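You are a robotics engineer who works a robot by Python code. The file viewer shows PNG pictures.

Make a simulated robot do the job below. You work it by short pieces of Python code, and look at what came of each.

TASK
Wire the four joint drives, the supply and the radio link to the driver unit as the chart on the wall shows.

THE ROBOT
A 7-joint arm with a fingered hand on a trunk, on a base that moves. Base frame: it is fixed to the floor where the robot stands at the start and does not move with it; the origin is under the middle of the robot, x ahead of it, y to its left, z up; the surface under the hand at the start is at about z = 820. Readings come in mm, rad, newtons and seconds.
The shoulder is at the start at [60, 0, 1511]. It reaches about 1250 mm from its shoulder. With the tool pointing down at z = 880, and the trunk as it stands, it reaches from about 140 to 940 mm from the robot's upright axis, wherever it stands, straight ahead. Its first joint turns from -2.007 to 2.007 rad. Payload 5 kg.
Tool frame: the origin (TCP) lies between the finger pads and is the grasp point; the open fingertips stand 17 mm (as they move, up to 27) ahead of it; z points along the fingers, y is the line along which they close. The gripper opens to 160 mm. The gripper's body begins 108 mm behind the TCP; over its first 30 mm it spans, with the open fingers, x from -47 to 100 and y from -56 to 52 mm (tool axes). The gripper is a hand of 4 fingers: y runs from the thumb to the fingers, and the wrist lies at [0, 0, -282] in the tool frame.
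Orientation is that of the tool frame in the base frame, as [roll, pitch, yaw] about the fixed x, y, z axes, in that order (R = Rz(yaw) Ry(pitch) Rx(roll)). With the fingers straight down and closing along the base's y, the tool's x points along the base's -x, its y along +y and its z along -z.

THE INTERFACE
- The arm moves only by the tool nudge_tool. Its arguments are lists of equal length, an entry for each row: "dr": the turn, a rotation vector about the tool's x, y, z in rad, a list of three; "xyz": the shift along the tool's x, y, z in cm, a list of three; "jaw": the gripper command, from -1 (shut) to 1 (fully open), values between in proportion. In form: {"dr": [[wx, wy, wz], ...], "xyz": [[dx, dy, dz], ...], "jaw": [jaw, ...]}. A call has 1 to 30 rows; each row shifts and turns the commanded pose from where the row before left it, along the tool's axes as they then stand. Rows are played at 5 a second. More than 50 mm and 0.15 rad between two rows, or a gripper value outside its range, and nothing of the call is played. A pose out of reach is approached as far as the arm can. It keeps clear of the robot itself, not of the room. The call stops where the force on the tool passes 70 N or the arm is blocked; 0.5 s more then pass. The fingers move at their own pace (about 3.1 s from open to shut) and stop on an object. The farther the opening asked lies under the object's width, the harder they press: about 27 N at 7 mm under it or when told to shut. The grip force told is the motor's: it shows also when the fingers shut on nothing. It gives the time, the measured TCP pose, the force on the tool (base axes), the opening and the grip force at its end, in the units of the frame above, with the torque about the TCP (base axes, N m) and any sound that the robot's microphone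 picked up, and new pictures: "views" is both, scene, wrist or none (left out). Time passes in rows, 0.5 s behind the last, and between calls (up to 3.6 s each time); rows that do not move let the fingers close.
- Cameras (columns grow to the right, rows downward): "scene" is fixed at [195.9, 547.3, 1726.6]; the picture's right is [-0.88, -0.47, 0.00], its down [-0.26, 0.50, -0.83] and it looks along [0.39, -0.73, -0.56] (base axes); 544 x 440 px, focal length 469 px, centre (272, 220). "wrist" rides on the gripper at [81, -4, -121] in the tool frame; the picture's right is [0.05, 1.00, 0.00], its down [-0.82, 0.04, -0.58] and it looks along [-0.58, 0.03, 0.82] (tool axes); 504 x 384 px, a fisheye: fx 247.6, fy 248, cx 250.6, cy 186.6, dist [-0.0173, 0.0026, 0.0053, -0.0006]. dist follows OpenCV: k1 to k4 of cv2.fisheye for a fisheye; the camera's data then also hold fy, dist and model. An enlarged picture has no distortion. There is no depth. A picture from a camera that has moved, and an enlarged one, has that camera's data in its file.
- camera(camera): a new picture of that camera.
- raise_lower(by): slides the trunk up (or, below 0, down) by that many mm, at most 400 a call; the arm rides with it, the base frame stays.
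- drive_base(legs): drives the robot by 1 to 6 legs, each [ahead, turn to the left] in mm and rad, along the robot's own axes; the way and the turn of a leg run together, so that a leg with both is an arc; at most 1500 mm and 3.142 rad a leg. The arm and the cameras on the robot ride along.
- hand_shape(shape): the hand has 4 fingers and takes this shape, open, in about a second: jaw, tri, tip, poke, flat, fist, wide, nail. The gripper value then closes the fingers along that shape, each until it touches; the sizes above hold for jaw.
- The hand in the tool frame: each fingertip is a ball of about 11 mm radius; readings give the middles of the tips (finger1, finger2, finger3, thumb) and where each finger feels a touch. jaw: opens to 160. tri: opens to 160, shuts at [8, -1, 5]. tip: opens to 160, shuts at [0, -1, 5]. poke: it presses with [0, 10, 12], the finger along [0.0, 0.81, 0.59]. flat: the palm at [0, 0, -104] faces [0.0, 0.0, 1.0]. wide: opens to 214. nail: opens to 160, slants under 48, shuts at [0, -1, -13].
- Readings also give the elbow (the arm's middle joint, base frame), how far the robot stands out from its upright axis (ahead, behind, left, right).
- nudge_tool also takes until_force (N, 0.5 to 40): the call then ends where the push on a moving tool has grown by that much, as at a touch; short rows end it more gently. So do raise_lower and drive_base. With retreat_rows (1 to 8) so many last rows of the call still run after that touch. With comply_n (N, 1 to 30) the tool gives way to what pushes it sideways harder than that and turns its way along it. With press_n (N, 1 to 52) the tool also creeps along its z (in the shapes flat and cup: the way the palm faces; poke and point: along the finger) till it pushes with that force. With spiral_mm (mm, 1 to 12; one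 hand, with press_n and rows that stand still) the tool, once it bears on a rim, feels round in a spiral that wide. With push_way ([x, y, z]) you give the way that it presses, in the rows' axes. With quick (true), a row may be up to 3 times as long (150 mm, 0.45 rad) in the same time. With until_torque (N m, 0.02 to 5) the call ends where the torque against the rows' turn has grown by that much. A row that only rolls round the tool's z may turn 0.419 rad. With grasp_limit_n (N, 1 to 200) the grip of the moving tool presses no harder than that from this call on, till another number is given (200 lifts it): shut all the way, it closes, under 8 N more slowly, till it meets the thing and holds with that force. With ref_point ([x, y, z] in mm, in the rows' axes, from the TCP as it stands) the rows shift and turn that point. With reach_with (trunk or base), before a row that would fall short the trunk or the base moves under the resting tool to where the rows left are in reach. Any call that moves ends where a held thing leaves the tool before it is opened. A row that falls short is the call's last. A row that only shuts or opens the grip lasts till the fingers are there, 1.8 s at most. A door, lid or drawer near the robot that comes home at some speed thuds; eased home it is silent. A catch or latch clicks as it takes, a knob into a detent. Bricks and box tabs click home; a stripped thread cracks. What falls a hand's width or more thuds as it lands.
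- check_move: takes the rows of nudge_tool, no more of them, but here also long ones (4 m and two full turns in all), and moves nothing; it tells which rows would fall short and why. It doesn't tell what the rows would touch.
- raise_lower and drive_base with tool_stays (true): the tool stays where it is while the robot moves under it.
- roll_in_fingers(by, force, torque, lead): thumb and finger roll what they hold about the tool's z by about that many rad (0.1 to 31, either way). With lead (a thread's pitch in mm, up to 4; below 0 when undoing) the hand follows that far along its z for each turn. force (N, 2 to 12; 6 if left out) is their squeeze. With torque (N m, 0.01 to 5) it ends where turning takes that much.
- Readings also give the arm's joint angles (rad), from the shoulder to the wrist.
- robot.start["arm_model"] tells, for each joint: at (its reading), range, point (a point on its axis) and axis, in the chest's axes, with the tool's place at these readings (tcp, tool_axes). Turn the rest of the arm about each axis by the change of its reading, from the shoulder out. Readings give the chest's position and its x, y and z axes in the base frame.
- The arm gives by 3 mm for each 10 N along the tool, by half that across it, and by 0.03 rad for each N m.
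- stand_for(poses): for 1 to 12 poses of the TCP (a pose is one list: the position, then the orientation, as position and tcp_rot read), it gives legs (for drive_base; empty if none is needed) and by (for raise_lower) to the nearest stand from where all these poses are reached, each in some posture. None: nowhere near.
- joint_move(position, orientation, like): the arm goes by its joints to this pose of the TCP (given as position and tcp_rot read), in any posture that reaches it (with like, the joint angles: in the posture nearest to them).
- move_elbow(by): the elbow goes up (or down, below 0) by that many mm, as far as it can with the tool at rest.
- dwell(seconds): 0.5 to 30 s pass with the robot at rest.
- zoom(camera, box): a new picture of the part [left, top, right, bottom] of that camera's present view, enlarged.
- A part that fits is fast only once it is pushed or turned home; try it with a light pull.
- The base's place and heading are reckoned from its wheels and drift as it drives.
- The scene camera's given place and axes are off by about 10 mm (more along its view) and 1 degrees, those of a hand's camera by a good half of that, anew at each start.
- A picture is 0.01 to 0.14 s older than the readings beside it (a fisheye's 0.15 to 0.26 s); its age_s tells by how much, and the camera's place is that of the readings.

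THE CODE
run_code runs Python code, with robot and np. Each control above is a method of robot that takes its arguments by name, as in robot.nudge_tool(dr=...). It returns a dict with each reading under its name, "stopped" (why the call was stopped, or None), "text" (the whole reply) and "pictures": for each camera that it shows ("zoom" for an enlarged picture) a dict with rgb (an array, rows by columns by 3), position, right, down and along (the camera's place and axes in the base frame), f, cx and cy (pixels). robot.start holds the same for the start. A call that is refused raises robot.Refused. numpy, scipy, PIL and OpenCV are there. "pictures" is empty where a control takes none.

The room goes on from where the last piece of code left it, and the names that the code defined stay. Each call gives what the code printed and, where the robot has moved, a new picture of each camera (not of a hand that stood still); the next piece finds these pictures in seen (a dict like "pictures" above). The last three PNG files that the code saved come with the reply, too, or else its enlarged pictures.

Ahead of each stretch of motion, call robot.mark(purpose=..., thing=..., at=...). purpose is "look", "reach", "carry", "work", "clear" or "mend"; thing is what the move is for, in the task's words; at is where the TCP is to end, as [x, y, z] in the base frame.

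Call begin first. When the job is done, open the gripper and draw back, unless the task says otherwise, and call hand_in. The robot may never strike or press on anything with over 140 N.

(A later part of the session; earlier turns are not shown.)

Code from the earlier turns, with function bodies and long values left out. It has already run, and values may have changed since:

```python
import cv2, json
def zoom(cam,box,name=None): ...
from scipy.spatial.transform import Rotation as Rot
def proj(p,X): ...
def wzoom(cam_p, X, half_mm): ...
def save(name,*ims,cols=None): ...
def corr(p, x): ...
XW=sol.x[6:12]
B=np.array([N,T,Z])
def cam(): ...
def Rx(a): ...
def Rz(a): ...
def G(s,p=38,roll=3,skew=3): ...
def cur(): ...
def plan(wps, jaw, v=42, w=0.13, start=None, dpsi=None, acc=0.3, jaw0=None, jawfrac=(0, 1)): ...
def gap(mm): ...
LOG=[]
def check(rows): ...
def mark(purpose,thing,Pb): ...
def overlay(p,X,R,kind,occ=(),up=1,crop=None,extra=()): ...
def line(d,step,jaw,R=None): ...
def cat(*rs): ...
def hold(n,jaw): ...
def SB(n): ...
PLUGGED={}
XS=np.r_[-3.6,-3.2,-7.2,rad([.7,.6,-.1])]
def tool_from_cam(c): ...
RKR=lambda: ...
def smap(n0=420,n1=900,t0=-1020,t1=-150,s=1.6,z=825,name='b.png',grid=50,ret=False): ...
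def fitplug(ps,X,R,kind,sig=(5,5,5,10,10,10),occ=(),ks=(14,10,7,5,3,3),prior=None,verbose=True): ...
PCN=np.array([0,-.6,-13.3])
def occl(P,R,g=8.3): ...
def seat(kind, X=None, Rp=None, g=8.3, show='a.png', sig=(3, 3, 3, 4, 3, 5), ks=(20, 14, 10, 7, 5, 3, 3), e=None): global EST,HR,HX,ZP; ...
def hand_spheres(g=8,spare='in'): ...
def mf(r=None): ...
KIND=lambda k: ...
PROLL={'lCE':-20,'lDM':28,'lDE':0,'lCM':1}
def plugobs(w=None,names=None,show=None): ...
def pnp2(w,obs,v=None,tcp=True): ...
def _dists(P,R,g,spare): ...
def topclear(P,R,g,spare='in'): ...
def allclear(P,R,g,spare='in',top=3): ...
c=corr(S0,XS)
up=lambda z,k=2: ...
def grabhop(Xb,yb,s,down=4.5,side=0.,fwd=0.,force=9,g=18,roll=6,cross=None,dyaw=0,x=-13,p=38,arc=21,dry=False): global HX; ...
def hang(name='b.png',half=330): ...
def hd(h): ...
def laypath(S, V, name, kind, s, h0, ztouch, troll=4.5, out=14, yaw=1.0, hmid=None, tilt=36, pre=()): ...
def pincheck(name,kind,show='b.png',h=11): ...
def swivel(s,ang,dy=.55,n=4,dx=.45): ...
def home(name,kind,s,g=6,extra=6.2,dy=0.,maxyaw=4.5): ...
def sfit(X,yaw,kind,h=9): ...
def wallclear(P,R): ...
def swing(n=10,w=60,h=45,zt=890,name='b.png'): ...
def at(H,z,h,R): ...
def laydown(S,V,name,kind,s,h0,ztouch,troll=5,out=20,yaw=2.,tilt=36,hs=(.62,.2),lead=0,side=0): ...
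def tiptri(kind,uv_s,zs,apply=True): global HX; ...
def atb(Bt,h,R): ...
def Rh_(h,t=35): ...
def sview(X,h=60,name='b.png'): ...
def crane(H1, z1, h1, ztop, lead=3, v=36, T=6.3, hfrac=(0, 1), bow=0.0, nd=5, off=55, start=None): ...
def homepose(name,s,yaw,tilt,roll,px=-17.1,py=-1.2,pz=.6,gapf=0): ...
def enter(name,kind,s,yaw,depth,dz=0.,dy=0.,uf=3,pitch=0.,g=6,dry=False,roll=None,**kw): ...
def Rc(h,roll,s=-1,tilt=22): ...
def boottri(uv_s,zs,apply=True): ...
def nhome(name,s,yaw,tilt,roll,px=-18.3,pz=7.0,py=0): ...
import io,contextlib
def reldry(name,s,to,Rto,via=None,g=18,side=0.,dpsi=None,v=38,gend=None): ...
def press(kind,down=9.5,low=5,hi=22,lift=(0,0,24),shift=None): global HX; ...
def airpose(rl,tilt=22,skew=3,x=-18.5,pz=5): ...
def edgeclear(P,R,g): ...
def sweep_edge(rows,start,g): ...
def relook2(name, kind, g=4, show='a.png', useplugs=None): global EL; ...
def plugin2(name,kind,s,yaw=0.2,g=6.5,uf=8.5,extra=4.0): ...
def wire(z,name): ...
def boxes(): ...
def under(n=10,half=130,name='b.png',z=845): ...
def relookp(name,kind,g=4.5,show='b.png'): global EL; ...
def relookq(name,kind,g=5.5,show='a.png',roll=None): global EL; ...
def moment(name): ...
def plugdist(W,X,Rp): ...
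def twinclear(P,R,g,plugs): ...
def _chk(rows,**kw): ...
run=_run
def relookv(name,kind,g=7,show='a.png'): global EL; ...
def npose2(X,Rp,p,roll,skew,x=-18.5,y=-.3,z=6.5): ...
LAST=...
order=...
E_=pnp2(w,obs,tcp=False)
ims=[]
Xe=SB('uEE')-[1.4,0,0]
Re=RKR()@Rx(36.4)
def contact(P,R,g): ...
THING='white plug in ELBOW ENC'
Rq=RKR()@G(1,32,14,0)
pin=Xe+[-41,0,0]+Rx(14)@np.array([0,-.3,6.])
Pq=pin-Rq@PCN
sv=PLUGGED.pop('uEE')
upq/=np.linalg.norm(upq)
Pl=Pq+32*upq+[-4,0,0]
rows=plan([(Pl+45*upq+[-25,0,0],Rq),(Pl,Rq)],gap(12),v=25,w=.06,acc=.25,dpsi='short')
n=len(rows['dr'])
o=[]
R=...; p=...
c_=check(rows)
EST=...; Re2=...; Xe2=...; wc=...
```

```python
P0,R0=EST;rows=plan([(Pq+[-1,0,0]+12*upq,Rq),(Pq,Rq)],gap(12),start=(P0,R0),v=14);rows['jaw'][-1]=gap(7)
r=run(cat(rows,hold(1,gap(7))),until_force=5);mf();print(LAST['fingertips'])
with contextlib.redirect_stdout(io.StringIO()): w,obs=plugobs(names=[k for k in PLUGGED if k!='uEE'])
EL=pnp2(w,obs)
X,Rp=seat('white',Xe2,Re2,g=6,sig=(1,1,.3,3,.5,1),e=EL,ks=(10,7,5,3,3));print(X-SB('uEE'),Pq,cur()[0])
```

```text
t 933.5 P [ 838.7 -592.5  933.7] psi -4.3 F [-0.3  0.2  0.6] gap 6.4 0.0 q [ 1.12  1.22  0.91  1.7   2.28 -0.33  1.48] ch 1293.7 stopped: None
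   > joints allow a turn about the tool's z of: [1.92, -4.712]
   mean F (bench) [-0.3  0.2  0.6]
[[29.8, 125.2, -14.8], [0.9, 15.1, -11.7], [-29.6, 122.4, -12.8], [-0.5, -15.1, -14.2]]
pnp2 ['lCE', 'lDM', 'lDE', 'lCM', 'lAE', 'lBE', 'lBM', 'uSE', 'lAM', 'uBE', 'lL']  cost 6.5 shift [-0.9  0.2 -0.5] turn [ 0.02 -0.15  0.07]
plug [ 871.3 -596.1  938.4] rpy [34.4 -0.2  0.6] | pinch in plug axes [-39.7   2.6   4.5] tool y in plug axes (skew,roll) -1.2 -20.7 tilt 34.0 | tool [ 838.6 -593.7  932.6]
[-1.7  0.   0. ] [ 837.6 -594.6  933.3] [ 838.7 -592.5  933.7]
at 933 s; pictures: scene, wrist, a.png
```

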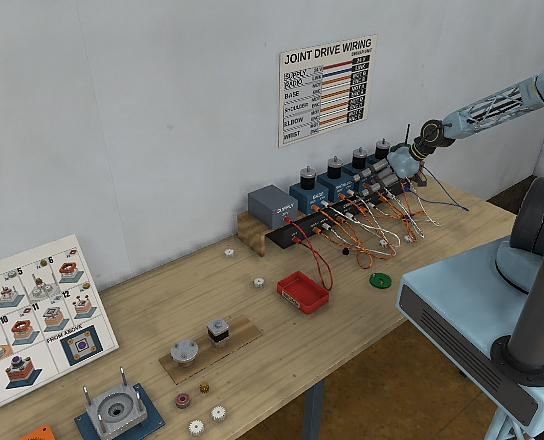

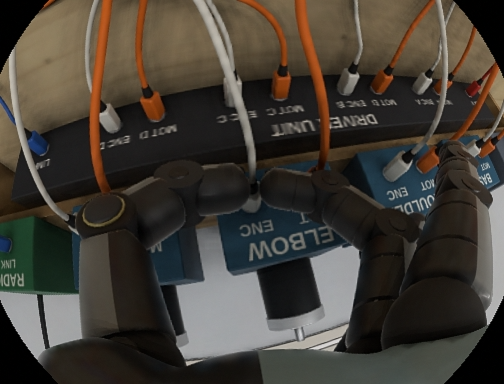

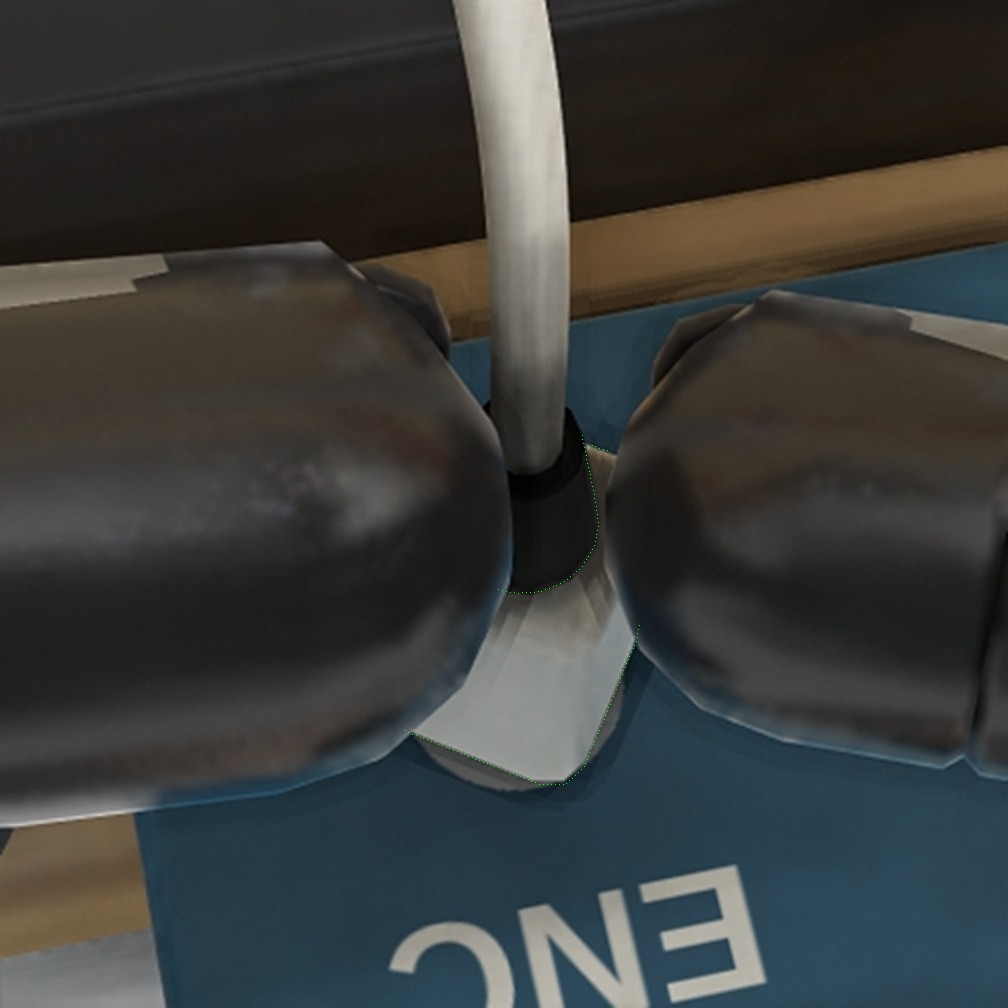

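```python
P0,R0=cur();mark('work','press the white plug home in ELBOW ENC',P0+[5,-.8,0])
rows=cat(line([2,-.8,.3],1.1,gap(7),R0),line([9,0,0],1.,gap(7),R0),hold(2,gap(7)))
r=run(rows,until_force=14);mf();moment('uEE');print(LAST['fingertips'])
with contextlib.redirect_stdout(io.StringIO()): w,obs=plugobs(names=[k for k in PLUGGED if k!='uEE'])
EL=pnp2(w,obs)
X,Rp=seat('white',Xe2+[.5,0,0],Re2,g=6,sig=(1.5,1,.3,3,.5,1),e=EL,ks=(10,7,5,3,3));print(X-SB('uEE'),cur()[0])
```

```text
t 936.1 P [ 841.4 -594.4  933.4] psi -4.6 F [-5.7 -0.5  0.2] gap 7.0 0.0 q [ 1.12  1.23  0.91  1.69  2.28 -0.34  1.48] ch 1293.8 stopped: stopped in row 11: the force on the tool changed by as much as was asked; the commanded pose now lies on the row's line, as far along as the tool got
   > touch: [-, -, -, [-6.3, -7.7, -1.3]]
   > joints allow a turn about the tool's z of: [1.92, -4.712]
   > stopped in row 11: the force on the tool changed by as much as was asked; the commanded pose now lies on the row's line, as far along as the tool got
   mean F (bench) [-5.7 -0.5  0.2]
   moment at mouth [-12.   8. -75.]
[[29.6, 123.1, -13.0], [0.4, 14.1, -11.2], [-29.6, 122.4, -12.8], [-0.5, -15.1, -14.2]]
pnp2 ['lCE', 'lDM', 'lDE', 'lCM', 'lAE', 'lBE', 'lBM', 'uSE', 'lAM', 'uBE', 'lL']  cost 8.4 shift [ 0.8 -0.1 -0.8] turn [ 0.   -0.04  0.04]
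plug [ 872.  -596.1  938.4] rpy [34.3 -0.2  0.7] | pinch in plug axes [-38.    1.7   5.1] tool y in plug axes (skew,roll) -1.4 -20.6 tilt 33.9 | tool [ 841.1 -594.9  932.7]
[-0.9  0.   0.1] [ 841.4 -594.4  933.4]
at 936 s; pictures: scene, wrist, a.png
```

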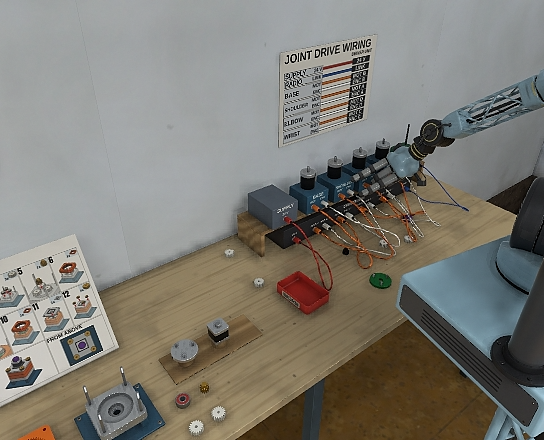

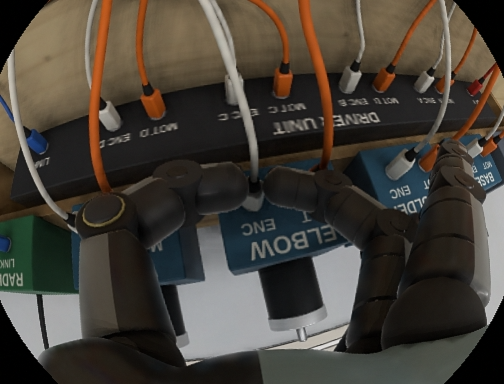

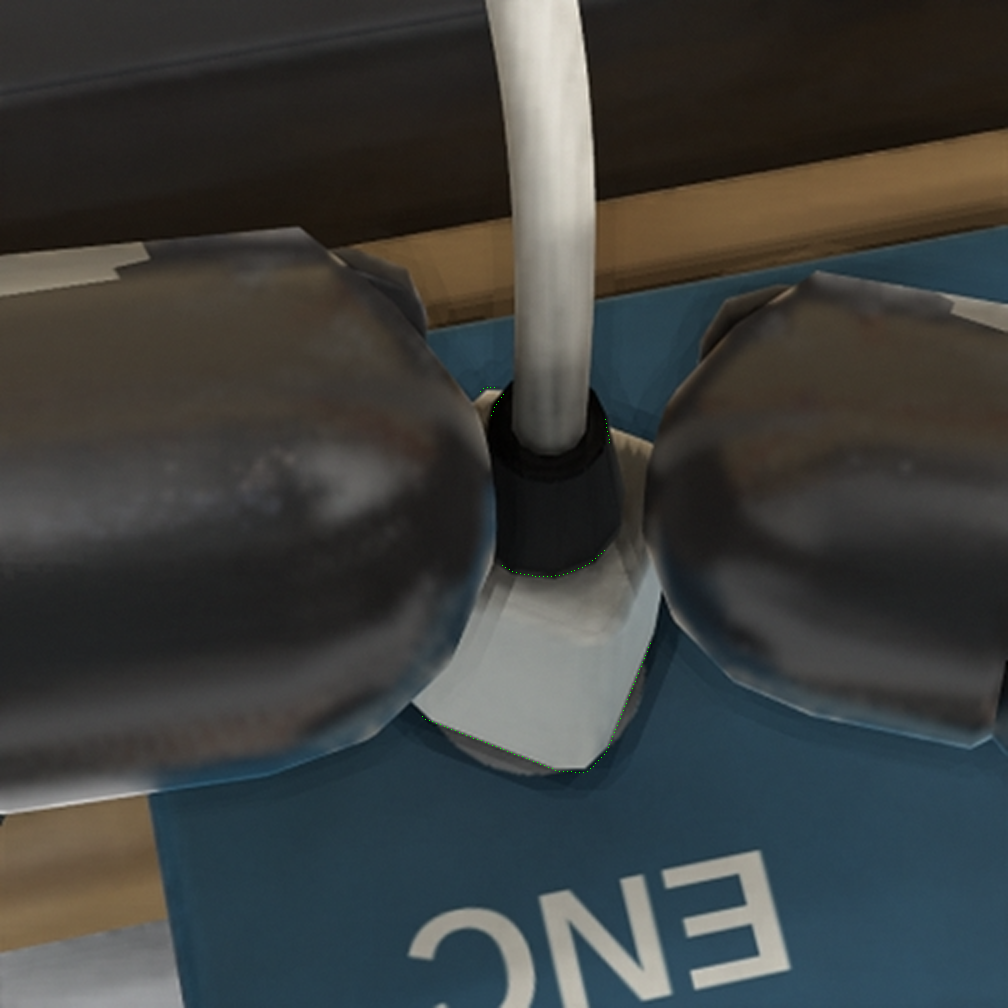

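```python
P0,R0=cur();P1=P0+[-6,0,0]
to=np.array([690,-520,1165.]);Rto=Rz(-6)@G(1,22,5,0)
tail=plan([(P1+28*upq+[-4,0,0],R0),(P1+[-55,0,110],None),(to,Rto)],1,start=(P1,R0),v=27,acc=.25,dpsi='short');n=len(tail['dr'])
tail['jaw']=[gap(14)]*3+[float(min(1,gap(14)+(k+1)*.135)) for k in range(n-3)];tail['jaw'][-1]=1.
rows=cat(line([-6,0,0],6,gap(12),R0),tail)
sv=PLUGGED.pop('uEE');p,R=P0,R0;o=[]
for d,x,j in zip(rows['dr'],rows['xyz'],rows['jaw']):
    p=p+R@np.array(x)*10;R=R@Rot.from_rotvec(d).as_matrix();o.append(round(topclear(p,R,(j+1)*80,'out')[0]))
PLUGGED['uEE']=sv;print(o,np.round(rows['jaw'],2));c_=check(rows)
if 'every row' in c_['text'] and min(o)>3:
    mark('clear','plug in ELBOW ENC',to);r=run(cat(rows,hold(1,1.)))
    w=cam();wc=corr(w,XW)
    with contextlib.redirect_stdout(io.StringIO()): w,obs=plugobs(w)
    E_=pnp2(w,obs,tcp=False)
    for k in order:
        X0=SB(k)-.5*RKR()[:,0];uv=proj(c,B.T@(X0-[14,0,0]));h=7
        z=corr(zoom('scene',[int(uv[0]-h*1.24),int(uv[1]-h),int(uv[0]+h*1.24)+1,int(uv[1]+h)+1]),XS);zw=corr(corr(wzoom(wc,B.T@(X0-[14,0,0]),30),XW),E_)
        Xs,_=fitplug([z],X0,RKR()@Rx(PROLL.get(k,0)),KIND(k),sig=(4,.3,.3,8,1.5,1.5),ks=(14,10,7,5,3,3),verbose=False)
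        Xw,_=fitplug([zw],X0,RKR()@Rx(PROLL.get(k,0)),KIND(k),sig=(3,.3,.2,5,.5,2),ks=(14,10,7,5,3,3),verbose=False)
        print(k,'scene %.1f wrist %.1f'%((Xs-SB(k))[0],(Xw-SB(k))[0]),end=' | ')
    p1=robot.camera(camera='scene')['pictures']['scene'];p0=robot.start['pictures']['scene']
    save('a.png',up(p0),up(p1));smap(420,1040,-1020,0,s=1.4,name='b.png');print(LAST['text'])
```

```text
[7, 10, 16, 30, 50, 72, 91, 110, 129, 148, 167, 185, 203, 216, 225, 229] [-0.8 -0.8 -0.8 -0.8 -0.7 -0.6 -0.4 -0.3 -0.1 -0.   0.1  0.3  0.4  0.5  0.7  1. ]
16 rows: every row is in reach
fingertips at the last pose, as now bent (base frame): [[447.0, -637.0, 1178.0], [417.0, -746.0, 1177.0], [494.0, -667.0, 1199.0], [401.0, -772.0, 1177.0]]
t 940.0 P [ 690.6 -521.8 1165.4] psi -6.8 F [-0.5  0.1  0.7] gap 103.3 0.0 q [ 1.38  0.64  1.17  2.11  2.44 -0.52  1.67] ch 1293.8 stopped: None
   > joints allow a turn about the tool's z of: [1.571, -5.061]
pnp2 ['lCE', 'lDM', 'lDE', 'lCM', 'uEM', 'uWM', 'uWE', 'lAE', 'lBE', 'lBM', 'uSE', 'lAM', 'uSM', 'uBE', 'uBM', 'lL', 'uL', 'lV', 'uEE']  cost 6.2 shift [-0.5 -0.3 -0.1] turn [ 0.01 -0.09  0.07]
uV scene -0.7 wrist -0.6 | uBM scene -1.2 wrist -0.7 | uBE scene -0.0 wrist -0.3 | uSM scene -0.6 wrist -0.8 | uSE scene -0.4 wrist -0.9 | uEM scene -1.5 wrist -1.3 | uEE scene -1.0 wrist -0.8 | uWM scene -1.5 wrist -1.1 | uWE scene -0.8 wrist -0.7 | uL scene -1.0 wrist -0.6 | lV scene -0.7 wrist -0.2 | lAM scene -0.9 wrist -0.6 | lAE scene -0.6 wrist -0.5 | lBM scene -1.0 wrist -0.5 | lBE scene 0.2 wrist -0.8 | lCM scene -1.5 wrist -0.9 | lCE scene -1.0 wrist -0.5 | lDM scene -1.4 wrist -0.7 | lDE scene -0.7 wrist -0.6 | lL scene -0.8 wrist -0.2 | t: 940.0
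position: [414.3, -760.0, 1165.4]
tcp_rot: [3.039, 0.384, 2.579]
force: [-0.4, 0.3, 0.7]
ft_torque: [0.01, 0.02, -0.01]
finger_gap: 103.3
finger_force: 0.0
shape: nail
fingertips: [[29.6, 123.1, -13.0], [0.6, 50.4, 5.7], [-29.6, 122.4, -12.8], [0.0, -51.5, 4.4]]
joint angles: [1.384, 0.641, 1.166, 2.108, 2.445, -0.517, 1.674]
elbow: [-34.4, -557.1, 1682.0]
joints allow a turn about the tool's z of: [1.571, -5.061]
trunk travel left (down, up): [-648.0, 342.0]
robot x, y, heading: [9.1, -220.7, -0.611]
stands out: [668.0, 310.0, 350.0, 386.0]
chest position: [11.0, -222.2, 1293.8]
chest axes: [[0.8167, -0.577, 0.0], [0.577, 0.8167, 0.0001], [-0.0001, -0.0001, 1.0]]
at 941 s; pictures: scene, wrist, b.png
```

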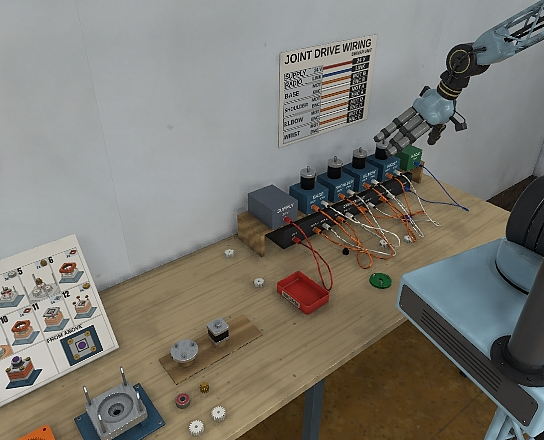

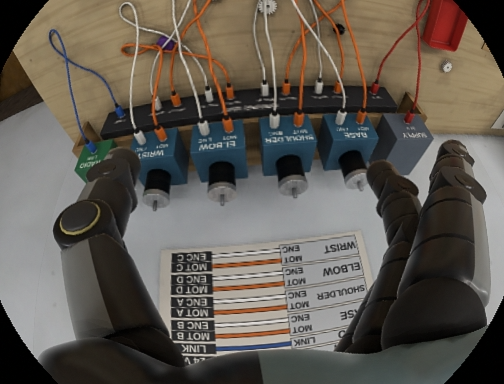

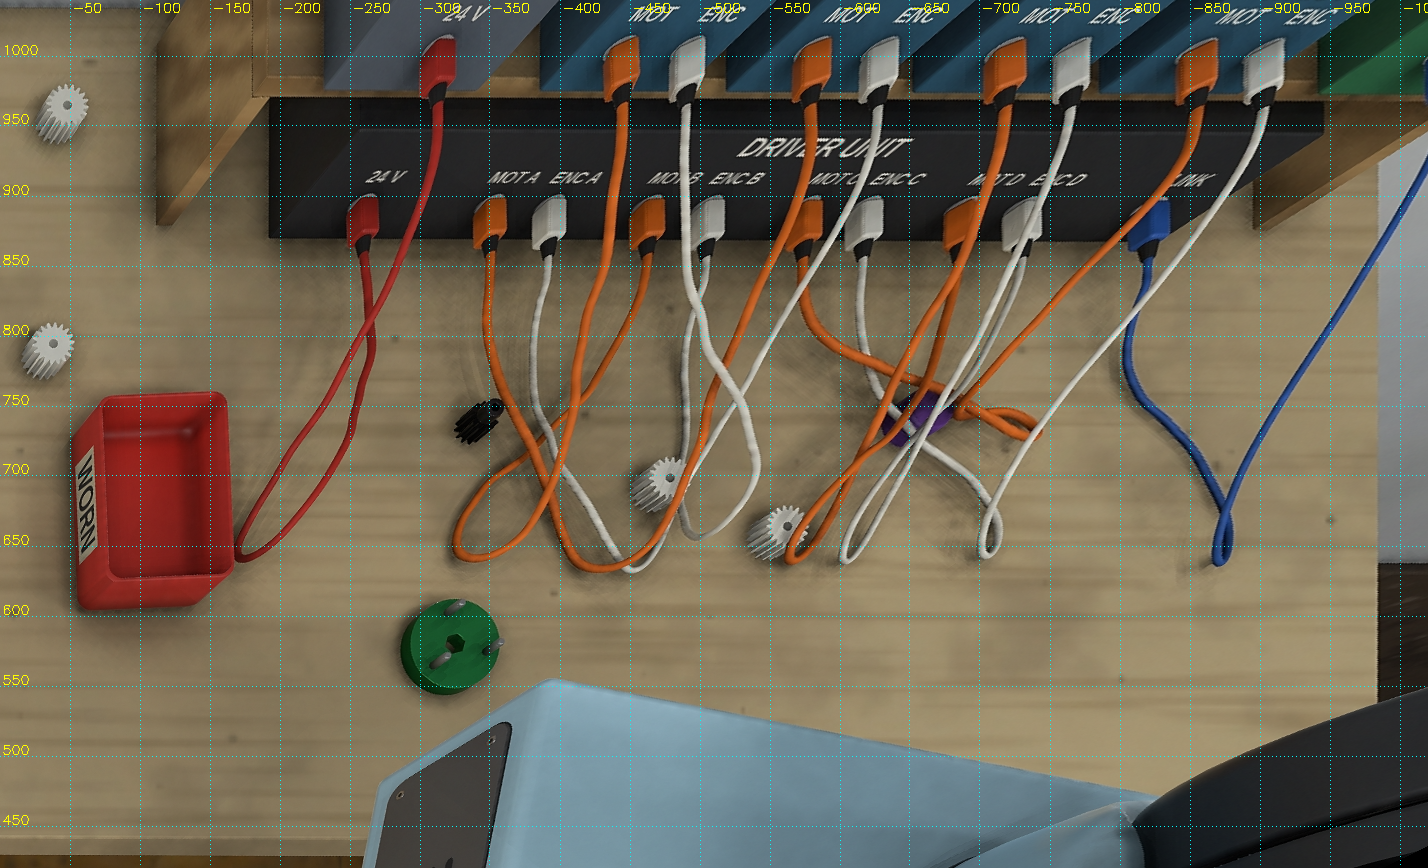

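```python
p1=robot.camera(camera='scene')['pictures']['scene'];p0=robot.start['pictures']['scene']
a0=cv2.resize(p0['rgb'][110:440,0:500],None,fx=2.6,fy=2.6,interpolation=cv2.INTER_CUBIC);a1=cv2.resize(p1['rgb'][110:440,0:500],None,fx=2.6,fy=2.6,interpolation=cv2.INTER_CUBIC)
save('s0.png',a0);save('s1.png',a1);sview([720,-600,830],30,'s2.png')
```

```text
at 941 s; pictures: s0.png, s1.png, s2.png
```

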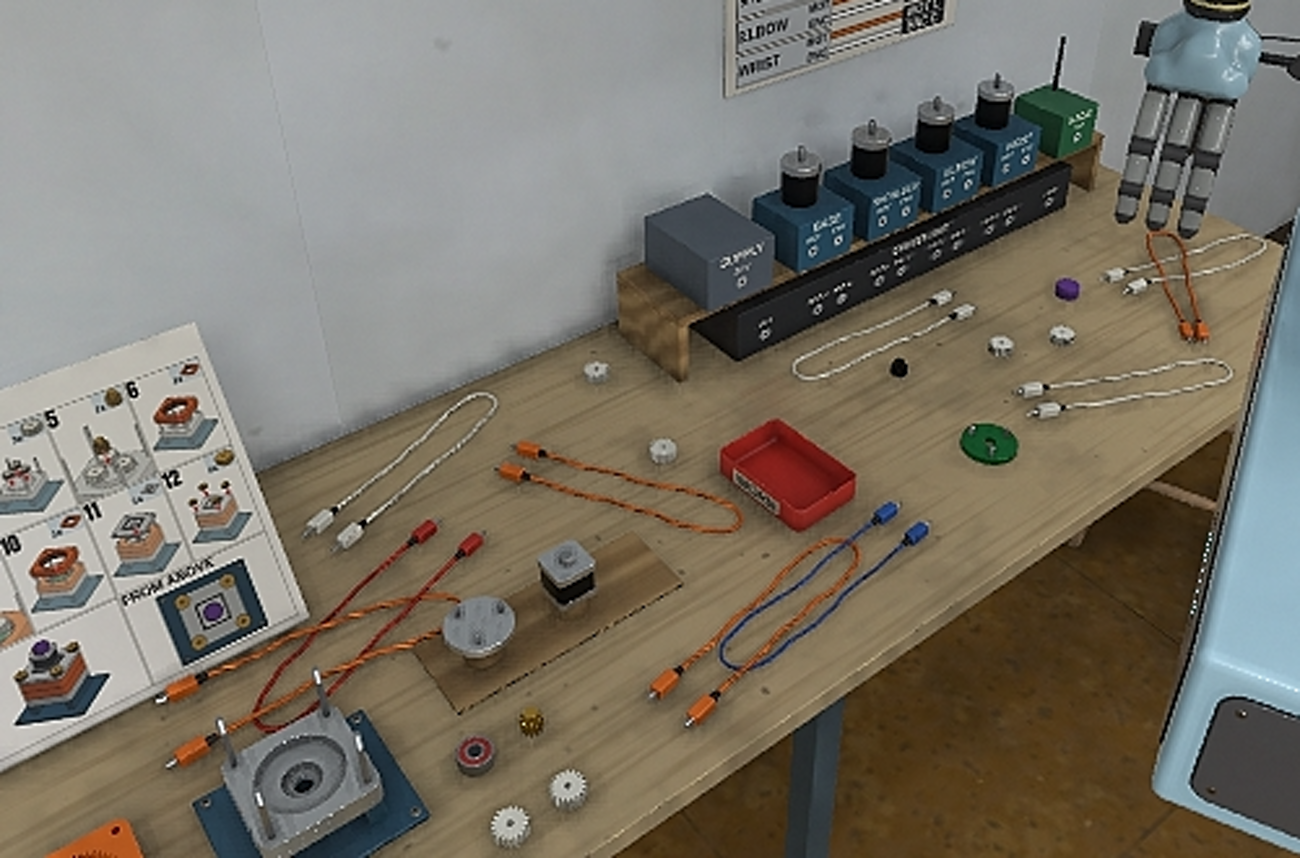

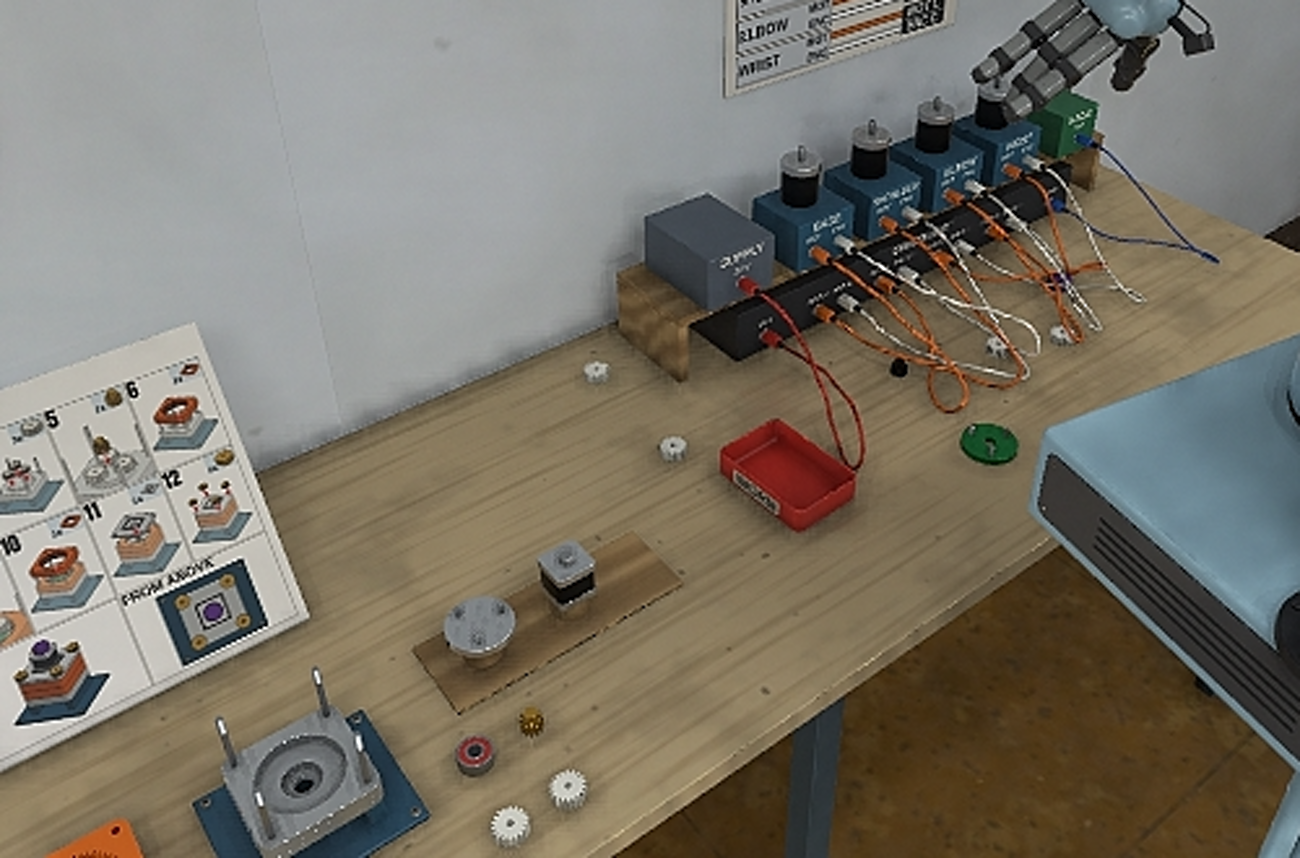

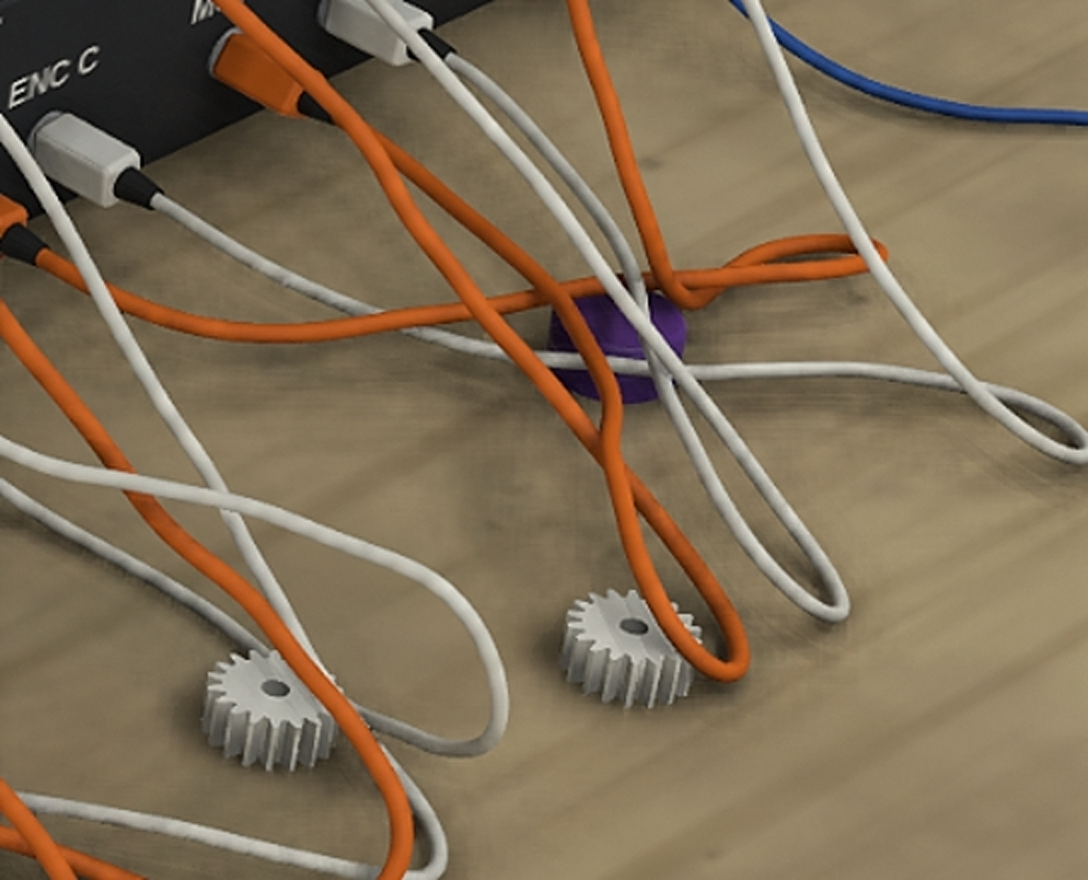

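Request:
hand_in()

```text
Handed in.
```

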